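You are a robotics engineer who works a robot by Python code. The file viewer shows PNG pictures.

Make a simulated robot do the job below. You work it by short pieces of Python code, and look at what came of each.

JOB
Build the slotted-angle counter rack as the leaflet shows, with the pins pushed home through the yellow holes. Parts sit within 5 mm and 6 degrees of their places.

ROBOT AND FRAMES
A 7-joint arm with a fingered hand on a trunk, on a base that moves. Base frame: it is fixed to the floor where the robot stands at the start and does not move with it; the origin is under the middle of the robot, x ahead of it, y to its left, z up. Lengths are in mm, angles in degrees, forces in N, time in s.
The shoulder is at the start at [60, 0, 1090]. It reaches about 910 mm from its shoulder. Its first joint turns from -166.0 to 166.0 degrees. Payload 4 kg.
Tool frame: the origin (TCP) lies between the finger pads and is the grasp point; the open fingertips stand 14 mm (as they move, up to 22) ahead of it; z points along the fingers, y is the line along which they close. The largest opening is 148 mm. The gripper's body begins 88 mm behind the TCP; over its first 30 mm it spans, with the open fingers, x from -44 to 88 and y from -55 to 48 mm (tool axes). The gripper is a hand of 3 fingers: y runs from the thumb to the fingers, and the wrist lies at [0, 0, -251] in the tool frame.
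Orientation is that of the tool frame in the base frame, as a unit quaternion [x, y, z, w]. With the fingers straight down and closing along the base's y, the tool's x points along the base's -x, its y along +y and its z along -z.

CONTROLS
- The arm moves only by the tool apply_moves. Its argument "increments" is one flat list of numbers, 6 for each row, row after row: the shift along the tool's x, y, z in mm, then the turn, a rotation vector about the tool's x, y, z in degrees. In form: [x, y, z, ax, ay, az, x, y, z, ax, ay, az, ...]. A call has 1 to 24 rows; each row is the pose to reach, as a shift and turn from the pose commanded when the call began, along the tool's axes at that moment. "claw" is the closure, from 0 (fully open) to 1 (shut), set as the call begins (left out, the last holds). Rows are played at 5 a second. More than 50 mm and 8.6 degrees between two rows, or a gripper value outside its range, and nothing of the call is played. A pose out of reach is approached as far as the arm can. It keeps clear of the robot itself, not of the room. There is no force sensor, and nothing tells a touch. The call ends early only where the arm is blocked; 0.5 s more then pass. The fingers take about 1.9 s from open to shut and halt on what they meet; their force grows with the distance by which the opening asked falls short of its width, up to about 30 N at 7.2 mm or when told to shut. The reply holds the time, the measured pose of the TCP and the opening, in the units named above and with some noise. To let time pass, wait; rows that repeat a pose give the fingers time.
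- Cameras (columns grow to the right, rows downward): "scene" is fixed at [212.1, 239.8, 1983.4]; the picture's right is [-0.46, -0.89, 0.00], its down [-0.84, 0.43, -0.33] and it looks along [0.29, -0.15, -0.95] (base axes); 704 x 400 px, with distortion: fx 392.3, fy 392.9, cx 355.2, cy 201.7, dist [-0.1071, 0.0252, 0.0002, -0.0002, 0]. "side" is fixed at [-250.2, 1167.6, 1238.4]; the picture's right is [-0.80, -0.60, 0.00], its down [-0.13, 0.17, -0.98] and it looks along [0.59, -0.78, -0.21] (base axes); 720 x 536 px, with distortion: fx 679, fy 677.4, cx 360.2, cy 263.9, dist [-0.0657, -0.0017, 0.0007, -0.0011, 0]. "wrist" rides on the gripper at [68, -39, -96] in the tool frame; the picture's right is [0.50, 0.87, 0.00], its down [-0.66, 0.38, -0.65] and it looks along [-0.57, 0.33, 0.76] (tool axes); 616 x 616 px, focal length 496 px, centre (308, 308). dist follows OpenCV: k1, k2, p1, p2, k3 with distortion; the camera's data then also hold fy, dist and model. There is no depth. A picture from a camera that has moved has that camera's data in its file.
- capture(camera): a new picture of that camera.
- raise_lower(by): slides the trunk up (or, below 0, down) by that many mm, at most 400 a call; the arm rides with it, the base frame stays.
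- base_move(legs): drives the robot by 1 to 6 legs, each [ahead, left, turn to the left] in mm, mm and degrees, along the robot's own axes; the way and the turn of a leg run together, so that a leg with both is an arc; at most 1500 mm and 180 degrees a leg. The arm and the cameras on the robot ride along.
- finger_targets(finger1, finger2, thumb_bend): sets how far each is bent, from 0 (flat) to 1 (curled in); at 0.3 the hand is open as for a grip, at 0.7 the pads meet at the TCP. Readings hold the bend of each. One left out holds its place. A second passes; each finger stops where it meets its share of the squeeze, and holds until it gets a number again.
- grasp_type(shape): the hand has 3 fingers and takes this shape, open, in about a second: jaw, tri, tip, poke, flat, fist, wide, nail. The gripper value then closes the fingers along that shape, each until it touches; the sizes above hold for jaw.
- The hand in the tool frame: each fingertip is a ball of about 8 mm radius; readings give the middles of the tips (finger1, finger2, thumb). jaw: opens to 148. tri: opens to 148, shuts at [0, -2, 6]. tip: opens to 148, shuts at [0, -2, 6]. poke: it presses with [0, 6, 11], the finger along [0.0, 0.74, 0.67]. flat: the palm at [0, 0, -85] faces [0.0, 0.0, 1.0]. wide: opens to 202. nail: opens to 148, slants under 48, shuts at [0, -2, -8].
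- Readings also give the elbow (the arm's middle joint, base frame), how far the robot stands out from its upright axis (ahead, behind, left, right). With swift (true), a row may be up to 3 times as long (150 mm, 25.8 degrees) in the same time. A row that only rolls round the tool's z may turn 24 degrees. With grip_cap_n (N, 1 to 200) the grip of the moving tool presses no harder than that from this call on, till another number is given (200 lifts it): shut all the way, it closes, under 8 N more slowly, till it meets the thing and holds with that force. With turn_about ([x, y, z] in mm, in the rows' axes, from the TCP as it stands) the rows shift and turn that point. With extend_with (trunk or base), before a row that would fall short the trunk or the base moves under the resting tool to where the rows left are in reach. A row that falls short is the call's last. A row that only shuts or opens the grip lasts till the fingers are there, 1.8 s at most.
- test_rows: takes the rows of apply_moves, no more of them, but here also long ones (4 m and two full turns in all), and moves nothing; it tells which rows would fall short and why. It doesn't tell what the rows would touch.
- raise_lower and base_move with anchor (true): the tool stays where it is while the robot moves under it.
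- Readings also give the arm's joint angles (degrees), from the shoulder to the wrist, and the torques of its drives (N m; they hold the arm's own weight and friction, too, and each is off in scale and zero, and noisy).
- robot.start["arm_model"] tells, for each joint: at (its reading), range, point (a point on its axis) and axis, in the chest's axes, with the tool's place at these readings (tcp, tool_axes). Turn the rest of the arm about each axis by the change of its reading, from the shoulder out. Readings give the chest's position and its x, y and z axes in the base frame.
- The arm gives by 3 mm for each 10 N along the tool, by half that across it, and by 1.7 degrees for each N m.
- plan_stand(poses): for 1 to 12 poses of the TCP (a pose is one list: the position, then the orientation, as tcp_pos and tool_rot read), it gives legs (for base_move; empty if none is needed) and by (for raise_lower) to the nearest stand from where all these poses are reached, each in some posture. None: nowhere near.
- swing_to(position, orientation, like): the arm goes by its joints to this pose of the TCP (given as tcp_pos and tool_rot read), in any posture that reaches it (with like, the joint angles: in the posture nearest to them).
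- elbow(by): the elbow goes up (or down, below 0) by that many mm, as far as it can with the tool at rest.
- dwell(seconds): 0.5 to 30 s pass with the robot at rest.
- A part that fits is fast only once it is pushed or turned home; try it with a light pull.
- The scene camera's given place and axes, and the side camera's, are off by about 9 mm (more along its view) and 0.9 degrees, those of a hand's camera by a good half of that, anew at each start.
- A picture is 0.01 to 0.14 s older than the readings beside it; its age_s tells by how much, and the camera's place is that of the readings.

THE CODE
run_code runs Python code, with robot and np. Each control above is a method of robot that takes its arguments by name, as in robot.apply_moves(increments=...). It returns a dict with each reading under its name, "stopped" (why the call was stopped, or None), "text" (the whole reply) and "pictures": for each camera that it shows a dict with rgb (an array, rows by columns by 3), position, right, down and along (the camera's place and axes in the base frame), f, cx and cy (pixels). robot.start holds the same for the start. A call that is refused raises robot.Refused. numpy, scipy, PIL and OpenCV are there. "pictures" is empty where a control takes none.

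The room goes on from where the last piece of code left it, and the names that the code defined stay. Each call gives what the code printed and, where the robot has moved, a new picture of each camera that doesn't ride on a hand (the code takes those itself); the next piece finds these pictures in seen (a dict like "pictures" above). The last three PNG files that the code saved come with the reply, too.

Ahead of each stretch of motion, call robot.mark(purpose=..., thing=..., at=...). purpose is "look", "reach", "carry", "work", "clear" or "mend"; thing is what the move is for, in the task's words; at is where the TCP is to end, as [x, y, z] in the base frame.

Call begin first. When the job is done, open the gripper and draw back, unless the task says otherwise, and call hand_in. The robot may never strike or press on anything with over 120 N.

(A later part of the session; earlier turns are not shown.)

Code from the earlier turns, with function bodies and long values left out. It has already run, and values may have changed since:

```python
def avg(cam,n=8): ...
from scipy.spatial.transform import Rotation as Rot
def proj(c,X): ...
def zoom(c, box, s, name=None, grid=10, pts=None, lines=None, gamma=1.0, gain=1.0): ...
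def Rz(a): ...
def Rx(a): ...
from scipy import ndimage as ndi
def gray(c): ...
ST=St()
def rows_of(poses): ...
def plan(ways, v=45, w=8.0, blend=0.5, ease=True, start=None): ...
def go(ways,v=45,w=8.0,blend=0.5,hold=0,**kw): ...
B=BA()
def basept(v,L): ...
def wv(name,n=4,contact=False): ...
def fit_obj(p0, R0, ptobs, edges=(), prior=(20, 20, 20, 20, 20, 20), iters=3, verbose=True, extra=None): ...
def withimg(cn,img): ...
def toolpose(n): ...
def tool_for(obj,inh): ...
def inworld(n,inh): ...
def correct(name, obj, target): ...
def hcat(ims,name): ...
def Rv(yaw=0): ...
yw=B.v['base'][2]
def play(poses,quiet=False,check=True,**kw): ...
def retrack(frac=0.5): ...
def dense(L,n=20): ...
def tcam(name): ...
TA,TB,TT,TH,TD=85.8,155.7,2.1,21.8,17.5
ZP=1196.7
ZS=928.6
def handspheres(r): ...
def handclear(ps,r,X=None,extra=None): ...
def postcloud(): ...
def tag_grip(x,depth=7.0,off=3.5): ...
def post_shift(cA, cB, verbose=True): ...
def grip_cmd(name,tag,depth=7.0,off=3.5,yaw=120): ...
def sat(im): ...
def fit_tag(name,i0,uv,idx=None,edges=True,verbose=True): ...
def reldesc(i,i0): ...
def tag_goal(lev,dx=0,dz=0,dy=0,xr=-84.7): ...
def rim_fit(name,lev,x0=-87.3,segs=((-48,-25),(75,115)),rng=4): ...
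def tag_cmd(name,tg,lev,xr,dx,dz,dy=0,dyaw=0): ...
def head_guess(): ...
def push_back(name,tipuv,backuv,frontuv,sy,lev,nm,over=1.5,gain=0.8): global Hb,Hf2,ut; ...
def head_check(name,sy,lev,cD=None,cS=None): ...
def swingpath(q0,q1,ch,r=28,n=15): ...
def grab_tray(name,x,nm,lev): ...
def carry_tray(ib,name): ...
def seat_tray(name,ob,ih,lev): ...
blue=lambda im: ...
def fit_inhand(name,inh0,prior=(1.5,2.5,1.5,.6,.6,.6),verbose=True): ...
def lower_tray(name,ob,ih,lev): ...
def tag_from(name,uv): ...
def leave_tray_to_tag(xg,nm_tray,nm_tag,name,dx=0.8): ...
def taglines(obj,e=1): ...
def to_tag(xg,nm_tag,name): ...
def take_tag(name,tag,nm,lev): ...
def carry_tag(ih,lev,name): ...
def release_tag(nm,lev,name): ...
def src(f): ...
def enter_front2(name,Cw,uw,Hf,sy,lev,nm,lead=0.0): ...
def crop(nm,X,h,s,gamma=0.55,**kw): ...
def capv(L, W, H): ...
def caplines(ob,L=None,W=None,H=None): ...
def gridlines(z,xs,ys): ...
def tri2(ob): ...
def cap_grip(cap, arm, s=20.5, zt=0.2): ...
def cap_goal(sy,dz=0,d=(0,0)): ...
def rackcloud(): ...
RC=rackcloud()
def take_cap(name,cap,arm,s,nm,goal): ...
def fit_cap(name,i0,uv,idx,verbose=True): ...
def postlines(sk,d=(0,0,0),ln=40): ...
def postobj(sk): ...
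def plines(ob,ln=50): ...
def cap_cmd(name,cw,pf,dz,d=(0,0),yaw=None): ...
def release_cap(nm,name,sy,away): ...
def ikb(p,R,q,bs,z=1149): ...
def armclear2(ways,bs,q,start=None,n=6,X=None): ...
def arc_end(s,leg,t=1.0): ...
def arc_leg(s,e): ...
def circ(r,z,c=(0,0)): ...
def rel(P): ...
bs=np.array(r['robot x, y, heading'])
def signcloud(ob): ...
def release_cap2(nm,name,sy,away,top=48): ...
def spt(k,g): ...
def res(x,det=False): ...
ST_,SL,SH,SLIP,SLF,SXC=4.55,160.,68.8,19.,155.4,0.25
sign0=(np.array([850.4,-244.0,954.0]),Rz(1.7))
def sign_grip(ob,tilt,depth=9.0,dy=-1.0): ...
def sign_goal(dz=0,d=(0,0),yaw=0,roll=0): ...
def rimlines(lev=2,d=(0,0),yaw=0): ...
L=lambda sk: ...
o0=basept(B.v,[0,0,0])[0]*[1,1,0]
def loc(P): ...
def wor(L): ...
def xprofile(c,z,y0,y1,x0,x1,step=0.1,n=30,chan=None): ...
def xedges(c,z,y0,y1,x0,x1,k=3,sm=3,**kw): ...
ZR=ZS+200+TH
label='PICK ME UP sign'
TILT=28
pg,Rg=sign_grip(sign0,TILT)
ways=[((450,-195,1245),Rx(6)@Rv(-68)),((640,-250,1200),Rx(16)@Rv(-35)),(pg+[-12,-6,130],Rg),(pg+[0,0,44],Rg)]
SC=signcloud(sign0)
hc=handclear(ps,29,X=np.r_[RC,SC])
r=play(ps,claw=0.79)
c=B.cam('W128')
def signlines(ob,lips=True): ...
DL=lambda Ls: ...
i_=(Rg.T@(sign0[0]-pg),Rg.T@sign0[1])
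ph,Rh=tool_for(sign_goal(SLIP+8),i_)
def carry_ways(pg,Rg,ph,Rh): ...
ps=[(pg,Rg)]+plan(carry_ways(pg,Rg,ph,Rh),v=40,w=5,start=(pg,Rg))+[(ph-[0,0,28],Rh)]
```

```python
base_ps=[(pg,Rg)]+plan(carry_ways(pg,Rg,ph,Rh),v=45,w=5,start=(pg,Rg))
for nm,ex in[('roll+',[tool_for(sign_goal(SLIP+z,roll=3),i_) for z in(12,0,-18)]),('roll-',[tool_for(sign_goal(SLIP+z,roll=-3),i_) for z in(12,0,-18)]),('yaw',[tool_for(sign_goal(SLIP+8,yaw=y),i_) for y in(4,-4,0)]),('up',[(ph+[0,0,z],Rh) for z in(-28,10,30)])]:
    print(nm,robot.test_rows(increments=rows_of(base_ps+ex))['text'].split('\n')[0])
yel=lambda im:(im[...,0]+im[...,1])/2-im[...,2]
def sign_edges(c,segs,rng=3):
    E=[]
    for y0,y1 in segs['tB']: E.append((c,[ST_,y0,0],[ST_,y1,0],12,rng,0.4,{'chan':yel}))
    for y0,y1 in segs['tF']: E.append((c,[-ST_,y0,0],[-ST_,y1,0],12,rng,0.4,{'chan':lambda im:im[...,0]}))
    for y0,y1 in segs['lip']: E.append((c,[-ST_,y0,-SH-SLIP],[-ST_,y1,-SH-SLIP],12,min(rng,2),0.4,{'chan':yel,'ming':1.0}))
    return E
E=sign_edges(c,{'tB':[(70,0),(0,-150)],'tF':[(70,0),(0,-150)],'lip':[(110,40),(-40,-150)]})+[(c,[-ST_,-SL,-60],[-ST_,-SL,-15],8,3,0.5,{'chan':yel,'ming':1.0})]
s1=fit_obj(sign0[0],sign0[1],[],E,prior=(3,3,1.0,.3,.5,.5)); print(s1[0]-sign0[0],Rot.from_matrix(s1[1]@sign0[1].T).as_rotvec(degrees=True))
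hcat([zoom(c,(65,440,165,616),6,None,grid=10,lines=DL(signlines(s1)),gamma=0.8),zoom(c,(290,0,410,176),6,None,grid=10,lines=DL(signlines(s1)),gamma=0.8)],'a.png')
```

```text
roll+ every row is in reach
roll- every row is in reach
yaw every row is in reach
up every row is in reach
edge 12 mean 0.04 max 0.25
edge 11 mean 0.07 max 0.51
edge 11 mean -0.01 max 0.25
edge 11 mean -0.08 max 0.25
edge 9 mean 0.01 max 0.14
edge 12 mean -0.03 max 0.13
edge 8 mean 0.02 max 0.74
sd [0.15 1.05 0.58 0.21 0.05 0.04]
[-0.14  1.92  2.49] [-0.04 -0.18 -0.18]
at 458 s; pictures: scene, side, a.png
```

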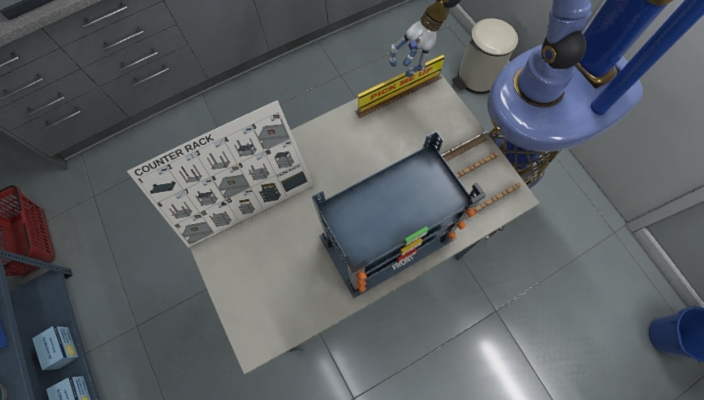

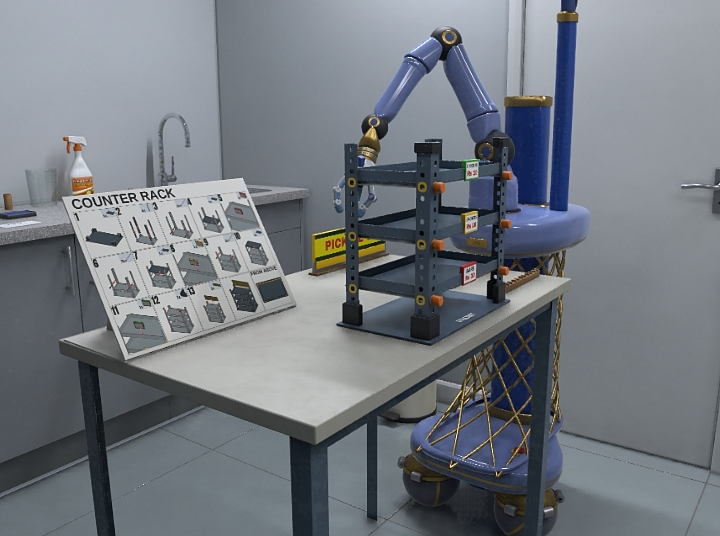

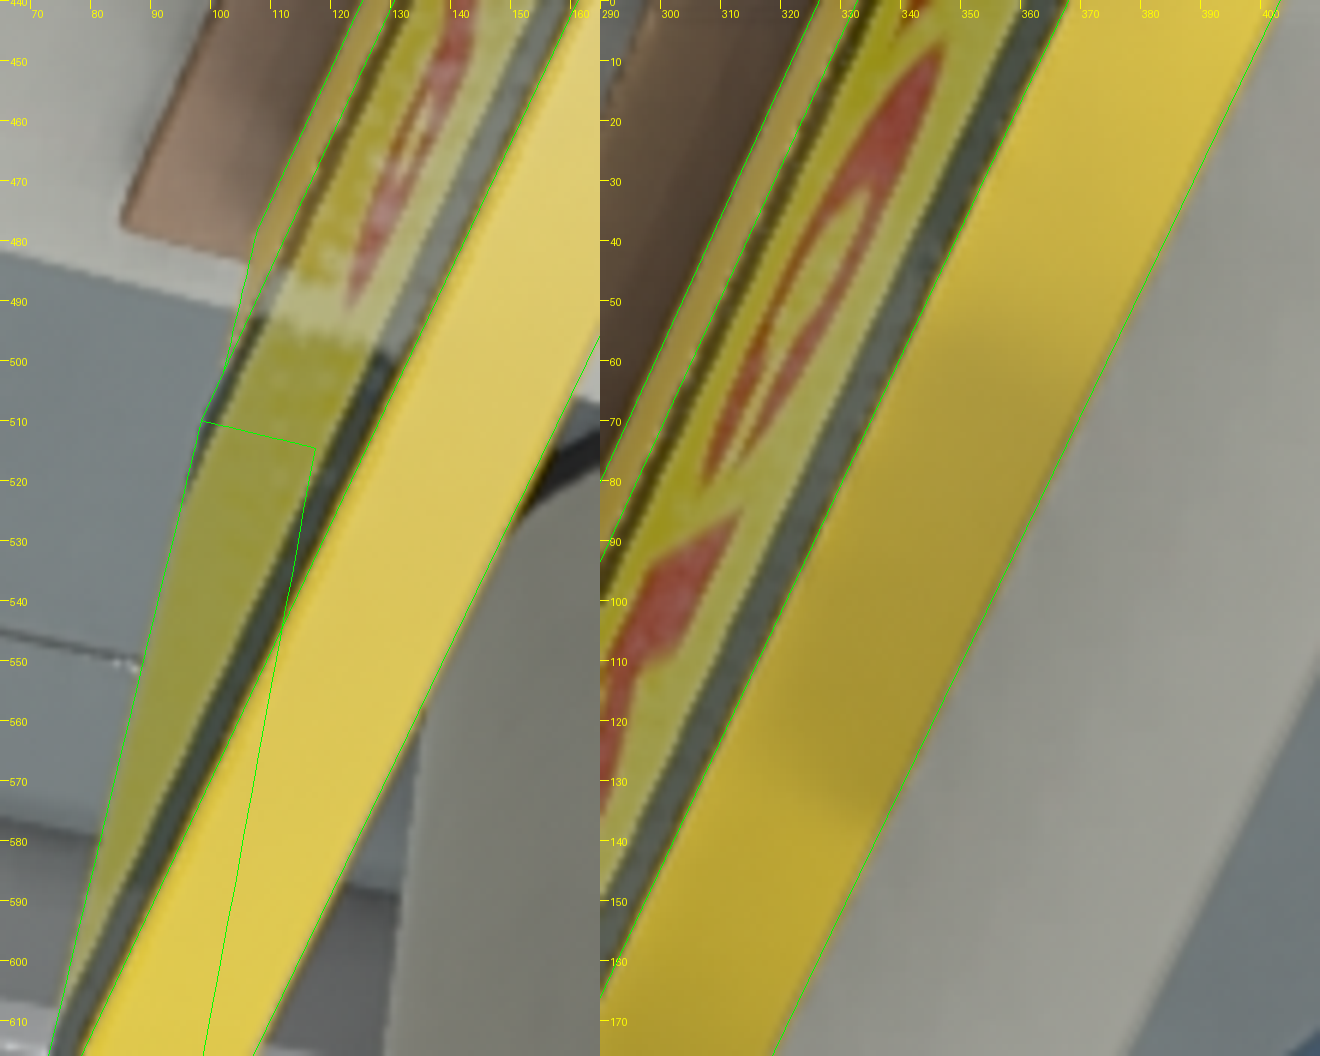

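```python
s1=fit_obj(np.array([850.5,-243.7,954.6]),sign0[1],[],E,prior=(3,1,0.05,.1,.5,.5),verbose=False); print(s1[0],Rot.from_matrix(s1[1]).as_rotvec(degrees=True))
yaw_s=np.degrees(np.arctan2(s1[1][1,0],s1[1][0,0])); s1u=(s1[0],Rz(yaw_s))
tp=sign_grip(s1u,TILT,depth=10.0,dy=-1.0)
pg,Rg=correct('W128',toolpose('W128'),tp); print(pg)
r=go([(pg+[0,0,20],Rg),(pg,Rg)],v=15,blend=0.2)
wv('W129',n=6); c=B.cam('W129')
zoom(c,(0,0,616,616),1.9,'a.png',grid=50,lines=DL(signlines(s1)),gamma=0.8)
```

```text
[ 850.72 -243.91  954.62] [-0.02 -0.06  1.52]
[ 853.52 -246.78  950.11]
t=458.9 stop=None tcp=[ 854.  -247.4  950.9] err=[ 0.48 -0.62  0.79] rot_err=[-0.09  0.16  0.01] w=43.2 q=[ -94.  -30. -137.  131.   12.    9.   27.]
settled after 3 captures 2.2
at 459 s; pictures: scene, side, a.png
```

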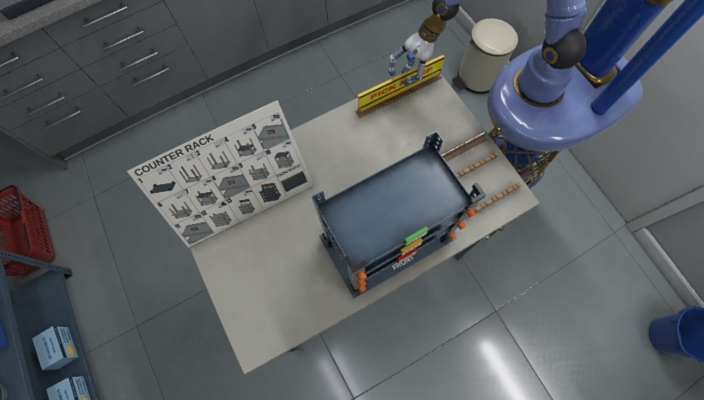

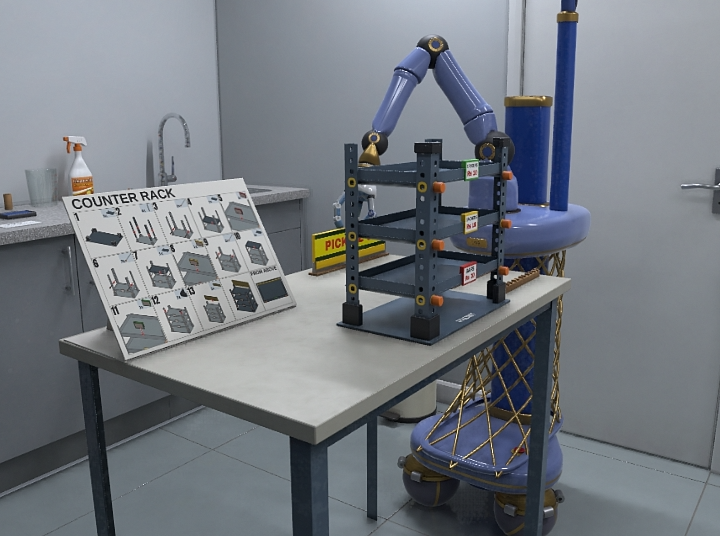

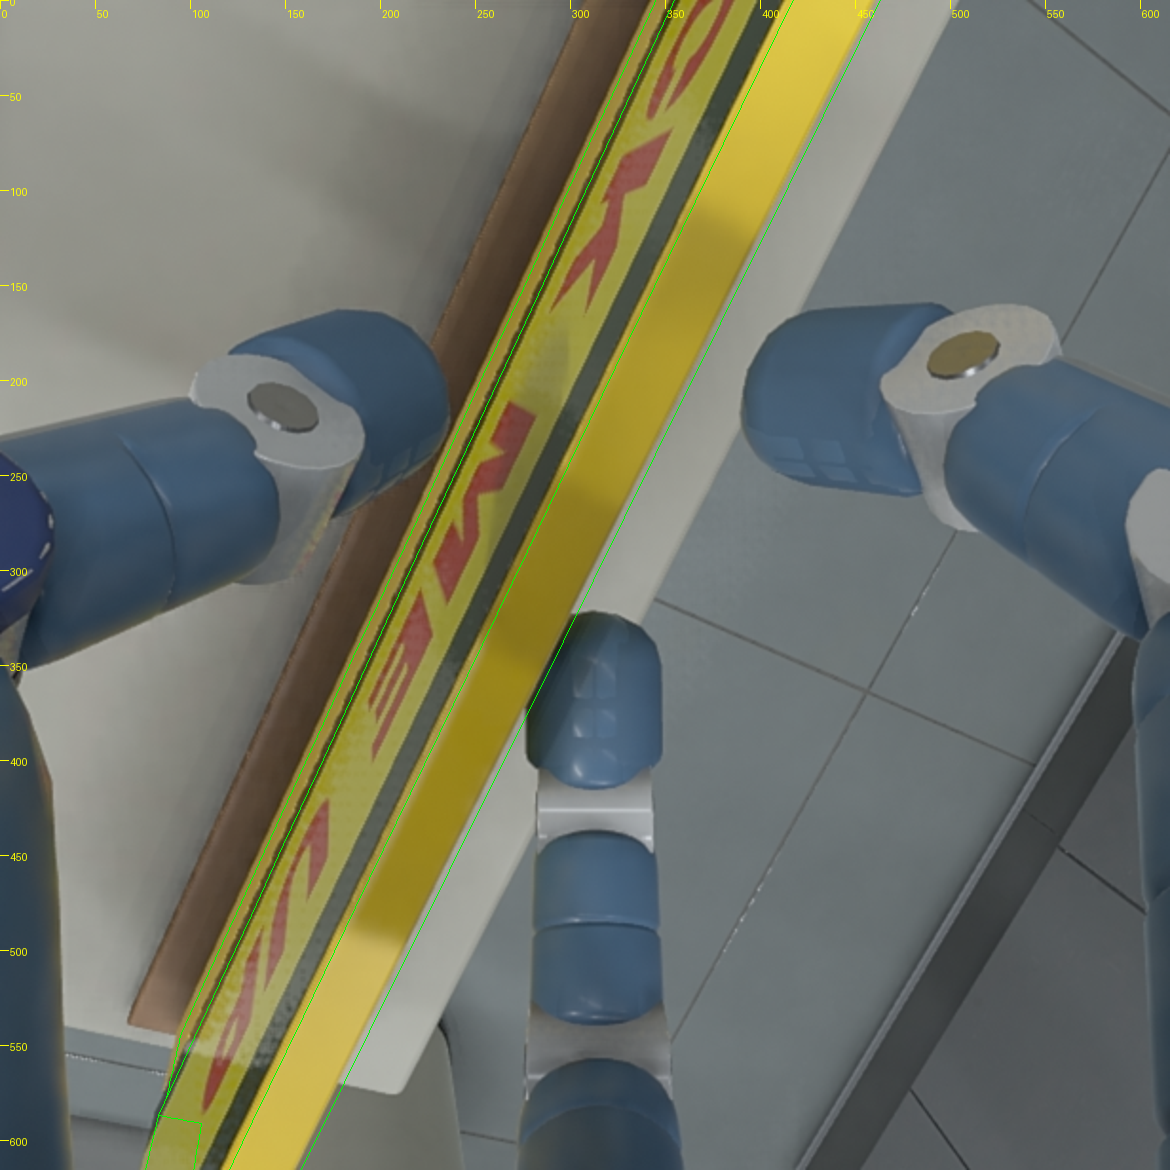

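```python
r=play([(pg,Rg)],claw=1.0); print(r['fingertips'],r['joint torques'])
wv('W130',n=4)
ig=(tp[1].T@(s1u[0]-tp[0]),tp[1].T@s1u[1])
robot.mark(purpose='carry',thing=label,at=list(np.round(tool_for(sign_goal(0),ig)[0])))
r=go([(pg+[0,0,30],Rg)],v=8); print(r['fingertips'],r['joint torques'])
wv('W131',n=6); c=tcam('W131')
zoom(c,(0,0,616,616),1.9,'a.png',grid=50,lines=DL(signlines(ig)),gamma=0.8)
```

```text
t=460.6 stop=None tcp=[ 854.  -247.5  951.2] err=[ 0.48 -0.72  1.09] rot_err=[-0.19  0.06  0.07] w=14.5 q=[ -94.  -29. -137.  131.   12.    9.   28.]
[[11.1, 7.0, 6.1], [-10.5, 6.6, 6.4], [0.1, -17.9, 6.0]] [0.02, 14.15, 2.47, -4.76, 0.1, -0.28, -0.05]
settled after 2 captures 3.2
t=462.4 stop=None tcp=[ 853.6 -246.9  979.3] err=[ 0.08 -0.12 -0.81] rot_err=[-0.17  0.08 -0.01] w=12.9 q=[ -91.  -25. -133.  130.   13.   14.   28.]
[[5.3, 5.4, 3.4], [-4.5, 4.8, 3.6], [0.2, -13.8, 5.1]] [-0.16, 13.27, 2.49, -5.72, 0.15, -0.32, -0.08]
at 462 s; pictures: scene, side, a.png
```

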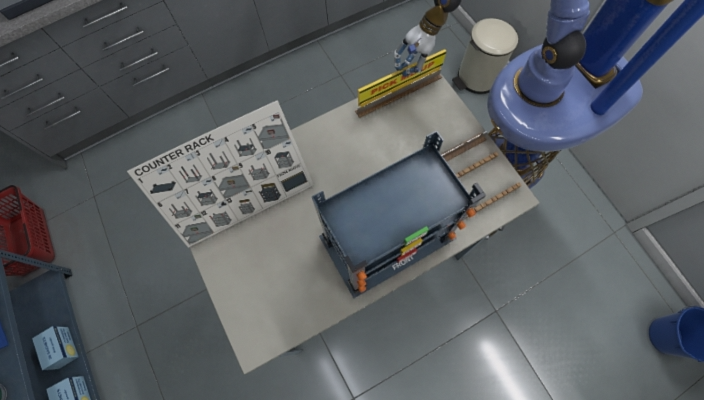

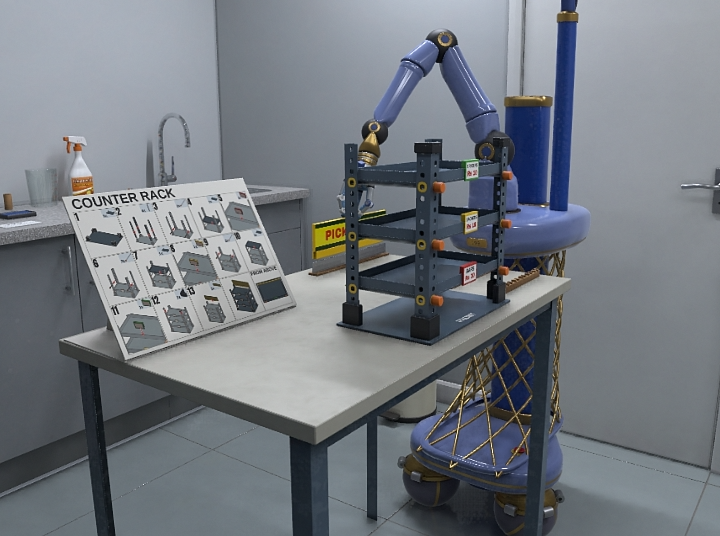

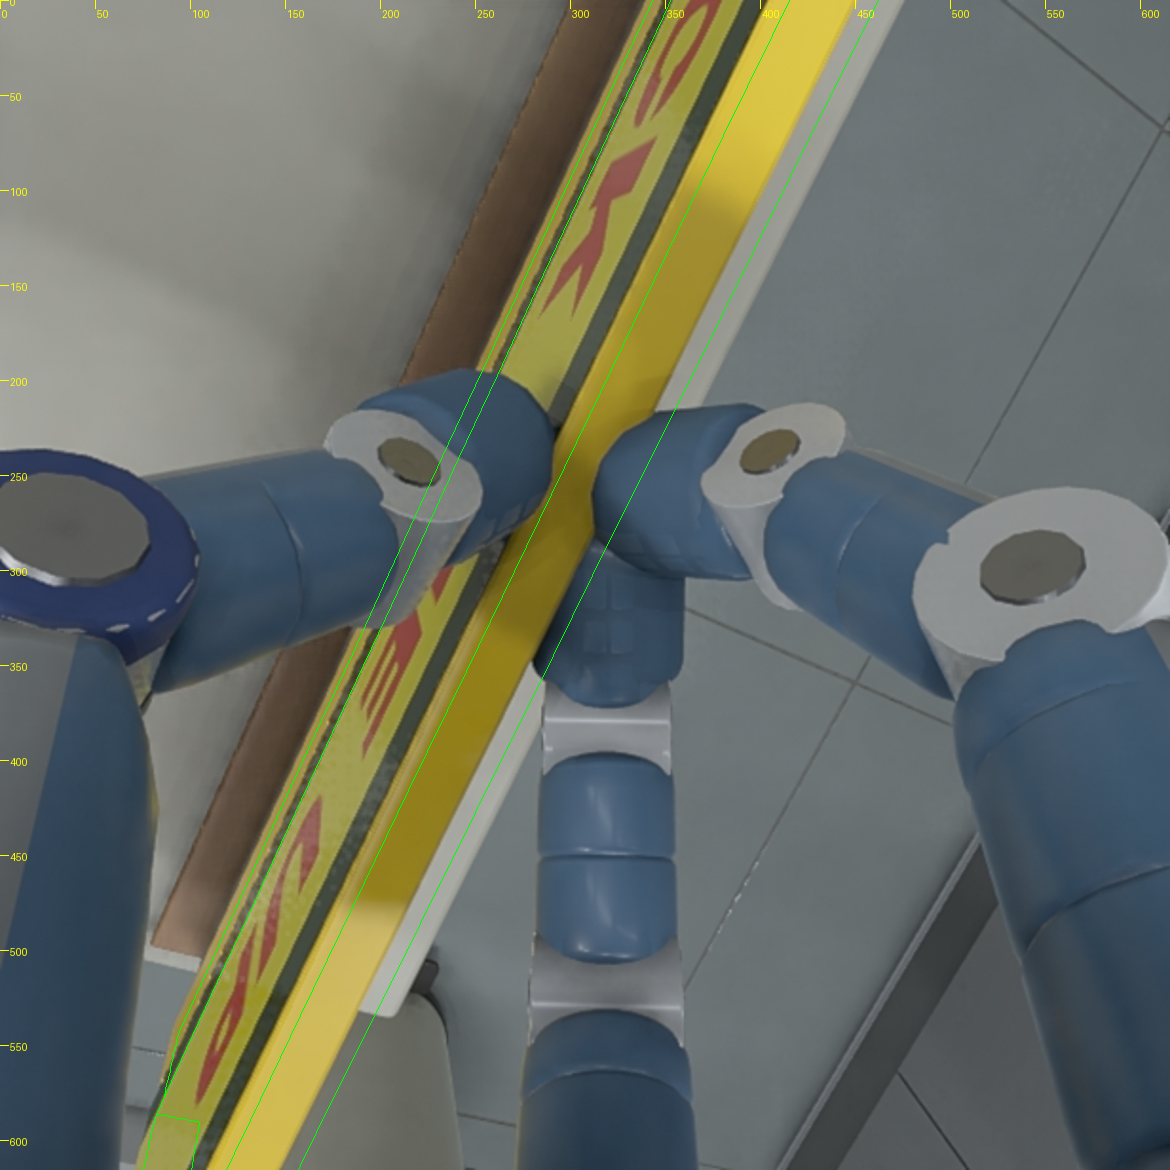

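```python
cD=withimg('D',avg('side',8)); cS=withimg('S',avg('scene',8))
def fit_sign(c,i0,segs,rngs=(6,3,2),prior=(4,4,4,3,4,3),extra=(),pts=(),verbose=True):
    ob=i0
    for rg in rngs:
        E=sign_edges(c,segs,rng=rg)+[(c,[-ST_,-SL,-66],[-ST_,-SL,-52],5,min(rg,3),0.5,{'chan':yel,'ming':1.0})]*0+list(extra)
        ob2=fit_obj(ob[0],ob[1],list(pts),E,prior=prior,verbose=verbose and rg==rngs[-1]); ob=ob2
    return ob
def reld(a,b): return (b[1].T@(a[0]-b[0])).round(2),Rot.from_matrix(b[1].T@a[1]).as_rotvec(degrees=True).round(2)
for nm in('W129','W130','W131'):
    cc=tcam(nm); i0=(ig[0]+ig[1]@([-2.5,0,-1] if nm=='W131' else [-0.7,0,0]),ig[1])
    o_=fit_sign(cc,i0,{'tB':[(48,18),(-30,-100)],'tF':[(50,15),(-30,-110)],'lip':[(85,35),(-70,-140)]},verbose=False); print(nm,reld(o_,ig))
sw=inworld('W131',o_)
hcat([zoom(tcam('W130'),(60,130,400,616),2.2,None,grid=20,gamma=0.8),zoom(tcam('W131'),(60,130,400,616),2.2,None,grid=20,gamma=0.8,lines=DL(signlines(o_)))],'a.png')
zoom(cD,(300,180,395,285),10,'b.png',grid=10,lines=signlines(sw),gamma=0.8)
```

```text
W129 (array([-0.61, -0.  ,  0.47]), array([ 0.12, -0.12, -0.03]))
W130 (array([-2.06,  0.  ,  0.58]), array([ 0.09, -1.21, -0.1 ]))
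W131 (array([-1.8 , -0.  , -1.54]), array([-0.17,  0.24, -0.16]))
at 462 s; pictures: a.png, b.png
```

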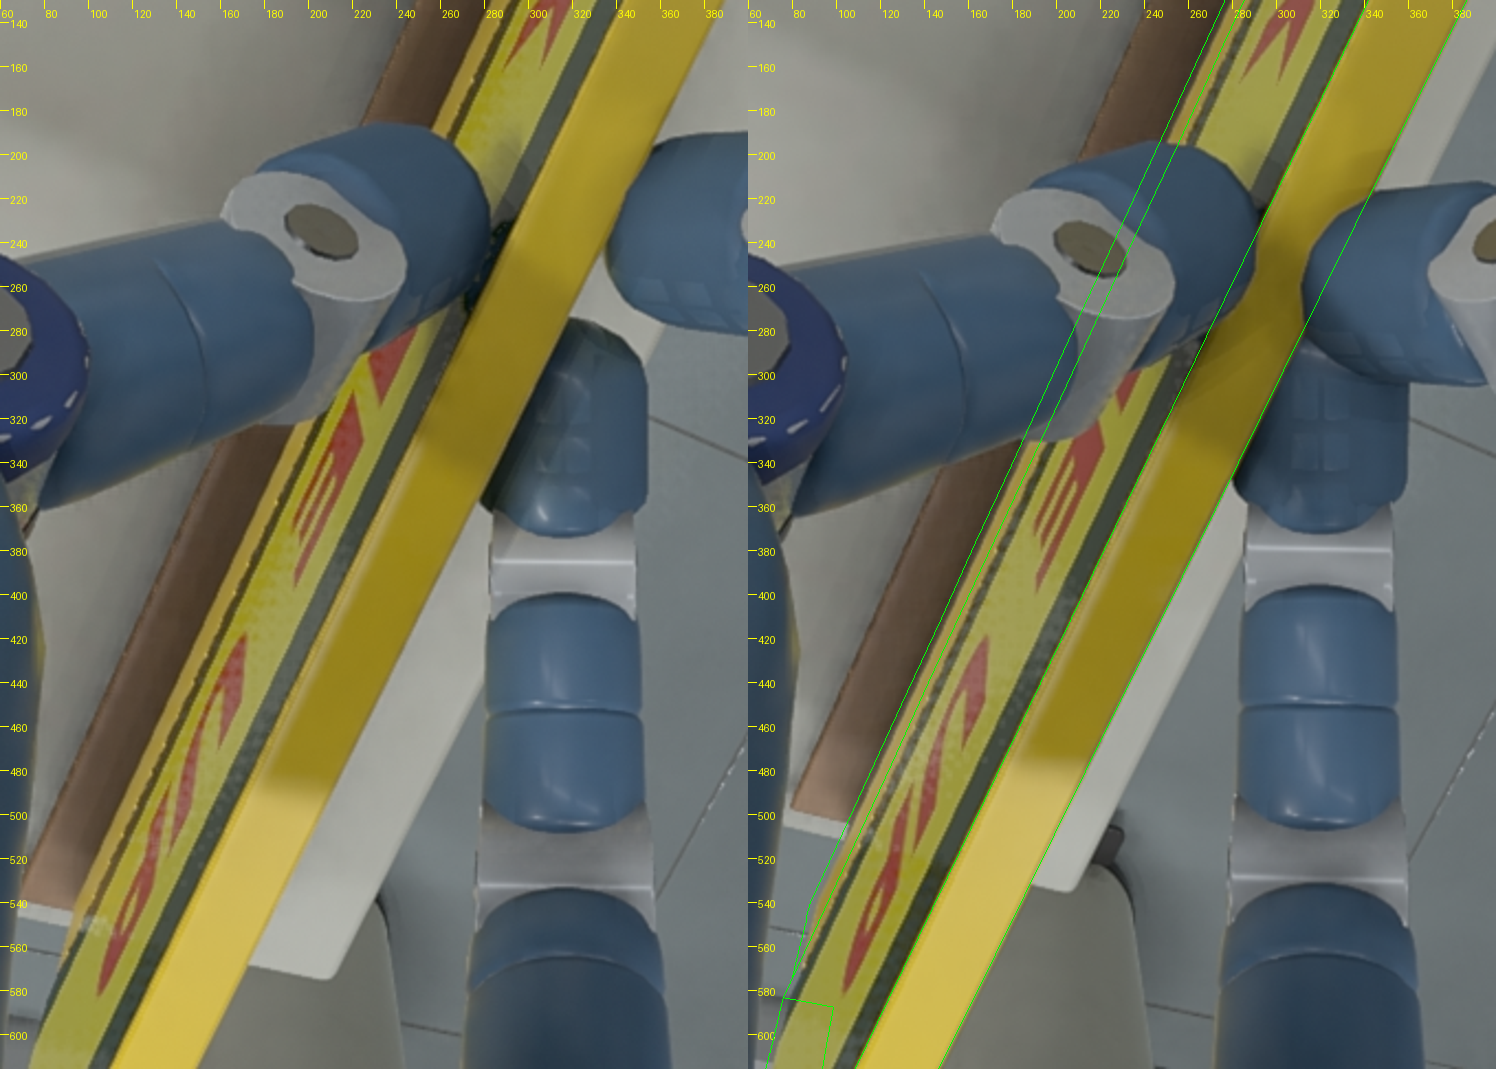

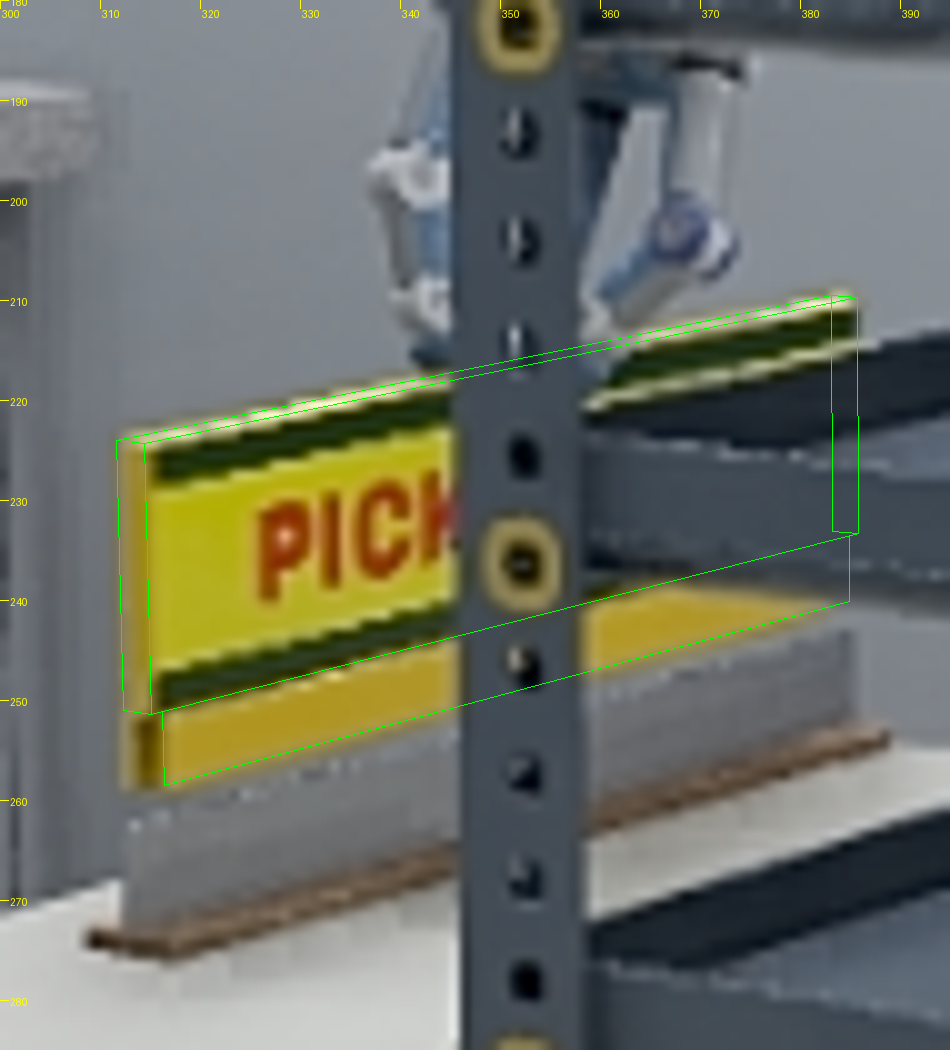

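```python
ih=o_
r=robot.dwell(seconds=2.0); ST.last=r; print(r['fingertips'])
wv('W132',n=6)
SEG={'tB':[(48,22),(-30,-100)],'tF':[(50,15),(-30,-110)],'lip':[(85,35),(-70,-140)]}
o2=fit_sign(tcam('W132'),ih,SEG,verbose=False); print(reld(o2,ih))
hcat([zoom(tcam(n),(220,150,400,400),4.5,None,grid=20,gamma=0.8) for n in('W131','W132')],'a.png')
```

```text
[[5.3, 5.4, 3.4], [-4.5, 4.8, 3.6], [0.2, -13.8, 5.1]]
settled after 4 captures 1.2
(array([-0.02,  0.  ,  0.09]), array([-0.02, -0.03, -0.01]))
at 464 s; pictures: scene, side, a.png
```

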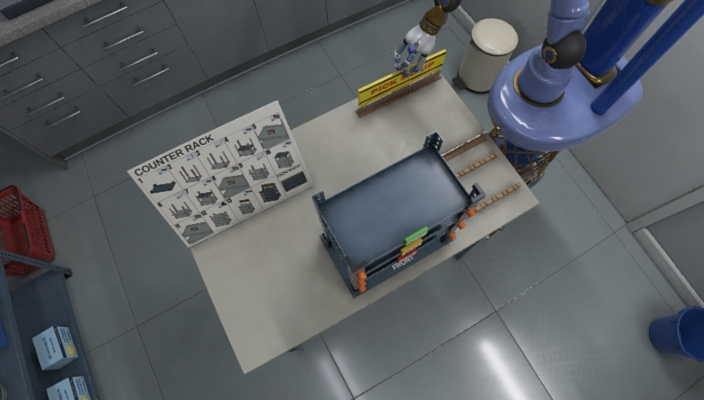

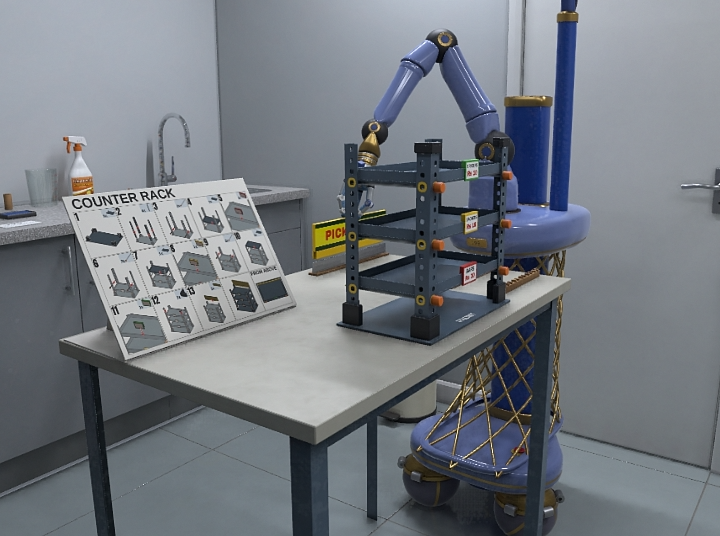

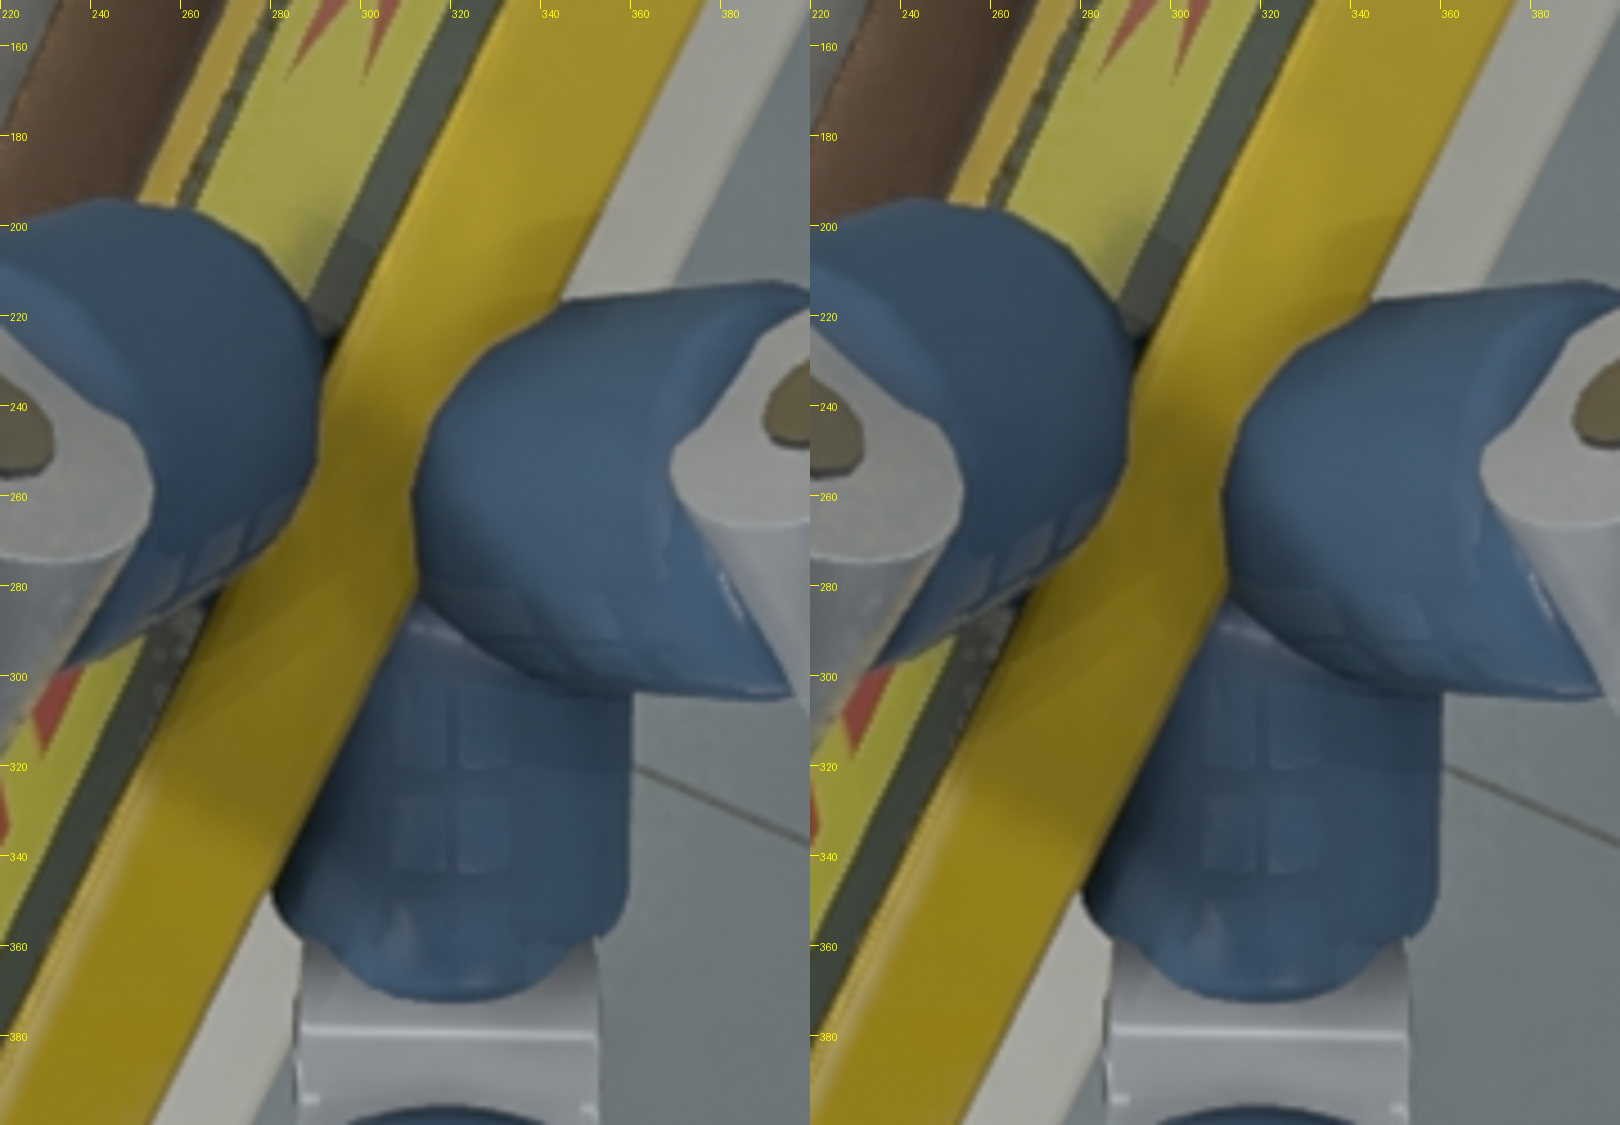

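```python
ih=o2
ph,Rh=tool_for(sign_goal(SLIP+10),ih); p0,R0=ST.p.copy(),ST.R.copy(); print(ph)
ways=[(p0+[-4,2,40],R0),(np.array([795,-205,1125.]),R0)]
r=go(ways,v=26,w=4,blend=0.6); print(r['fingertips'])
wv('W133',n=5)
o3=fit_sign(tcam('W133'),ih,SEG,verbose=False); print(reld(o3,ih))
hcat([zoom(tcam(n),(220,150,400,400),3.5,None,grid=20,gamma=0.8) for n in('W132','W133')],'a.png')
```

```text
[ 526.03   37.4  1291.26]
t=466.5 stop=None tcp=[ 795.  -206.3 1124.7] err=[ 0.  -1.3 -0.3] rot_err=[-0.17 -0.08 -0.05] w=12.9 q=[ -81.    0. -117.  122.   27.   39.   34.]
[[5.3, 5.4, 3.4], [-4.5, 4.8, 3.6], [0.2, -13.8, 5.1]]
settled after 4 captures 1.3
(array([ 0.12,  0.  , -0.18]), array([-0.15, -0.61, -0.1 ]))
at 466 s; pictures: scene, side, a.png
```

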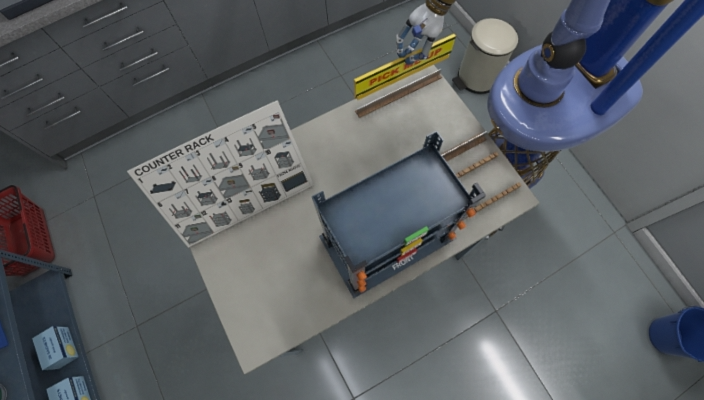

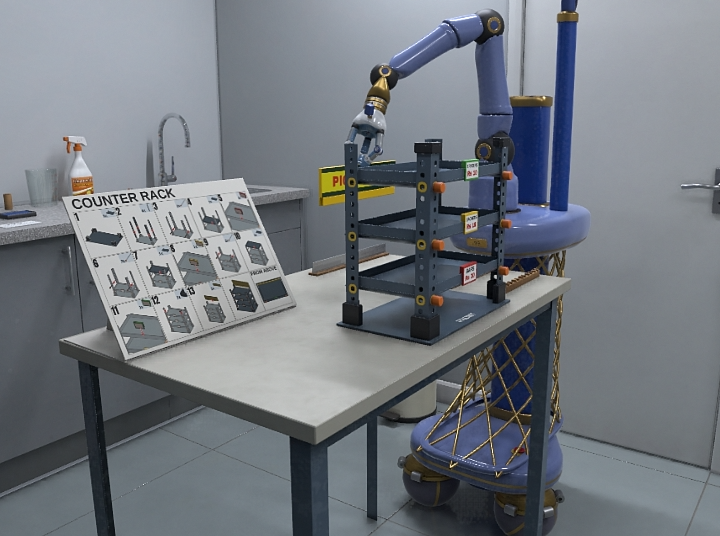

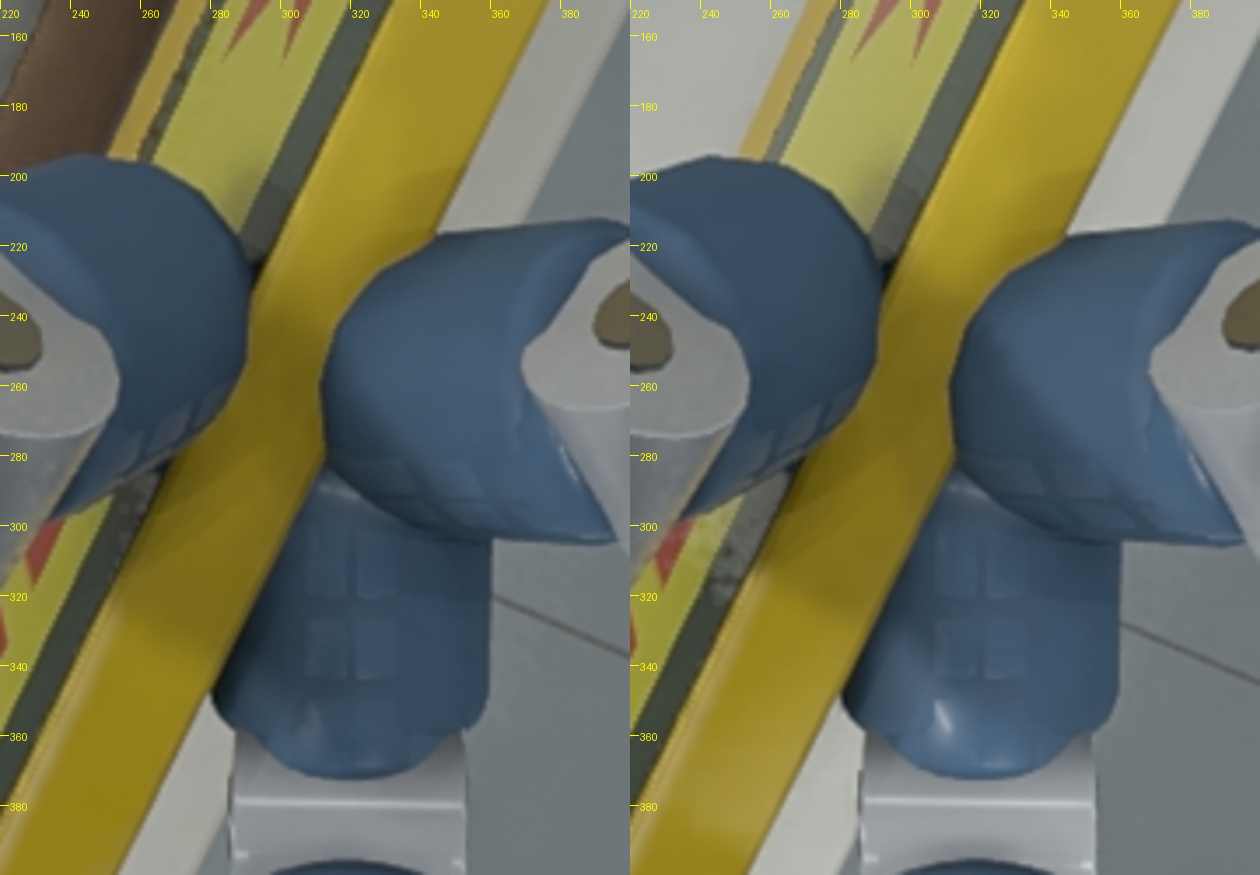

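```python
ih=o3
ph,Rh=tool_for(sign_goal(SLIP+10),ih); print(ph)
ways=[(np.array([700,-105,1298.]),Rh),(ph+[48,-12,20],Rh),(ph+[2,0,10],Rh),(ph,Rh)]
ps=plan(ways,v=26,w=4,blend=0.6)
Sg=np.array([np.r_[ih[0]+ih[1]@[x,y,-SH-SLIP],0] for x in(-5,5) for y in np.linspace(-160,160,33)])
hc=handclear(ps,12,X=RC,extra=Sg); print(len(ps),hc); assert min(h[0] for h in hc)>8
r=play(ps); print(r['fingertips'],r['elbow'])
wv('W134',n=8); cD=withimg('D',avg('side',10)); cS=withimg('S',avg('scene',12))
o4=fit_sign(tcam('W134'),ih,SEG,verbose=True); print(reld(o4,ih))
sw=inworld('W134',o4); print(reld(sw,sign_goal(SLIP)))
c=B.cam('W134')
zoom(c,(0,0,616,616),1.9,'a.png',grid=50,lines=DL(signlines(sw)+rimlines())+plines(postobj((1,-1)),46),gamma=0.7)
zoom(cD,(335,75,455,165),12,'b.png',grid=5,lines=signlines(sw)+plines(postobj((1,1)),20)+plines(postobj((1,-1)),10),gamma=0.7)
```

```text
[ 525.88   37.41 1291.38]
19 [(214, 19), (208, 19), (197, 13), (185, 13), (176, 13), (170, 13), (168, 13), (168, 13), (165, 36), (150, 37), (134, 35), (117, 32), (101, 30), (86, 27), (70, 25), (55, 26), (37, 22), (18, 24), (11, 54)]
t=470.7 stop=None tcp=[ 523.7   38.4 1289.8] err=[-2.18  0.99 -1.58] rot_err=[-0.01  0.09 -0.02] w=12.7 q=[-162.  -41. -116.   49.  -49.   80.  114.]
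[[4.3, 4.8, 3.9], [-4.5, 4.8, 3.6], [0.2, -13.8, 5.1]] [644.4, -361.1, 1392.5]
settled after 2 captures 1.5
edge 12 mean 0.06 max 0.25
edge 11 mean -0.11 max 0.63
edge 12 mean -0.05 max 0.23
edge 10 mean 0.08 max 0.26
edge 11 mean 0.03 max 0.13
edge 12 mean -0.03 max 0.25
sd [3.52 0.1  1.93 0.04 0.17 0.04]
(array([-0.18,  0.  ,  0.6 ]), array([-0.1 ,  0.02, -0.24]))
(array([-1.25,  0.53,  9.81]), array([-0.11,  0.06, -0.25]))
at 471 s; pictures: scene, side, a.png, b.png
```

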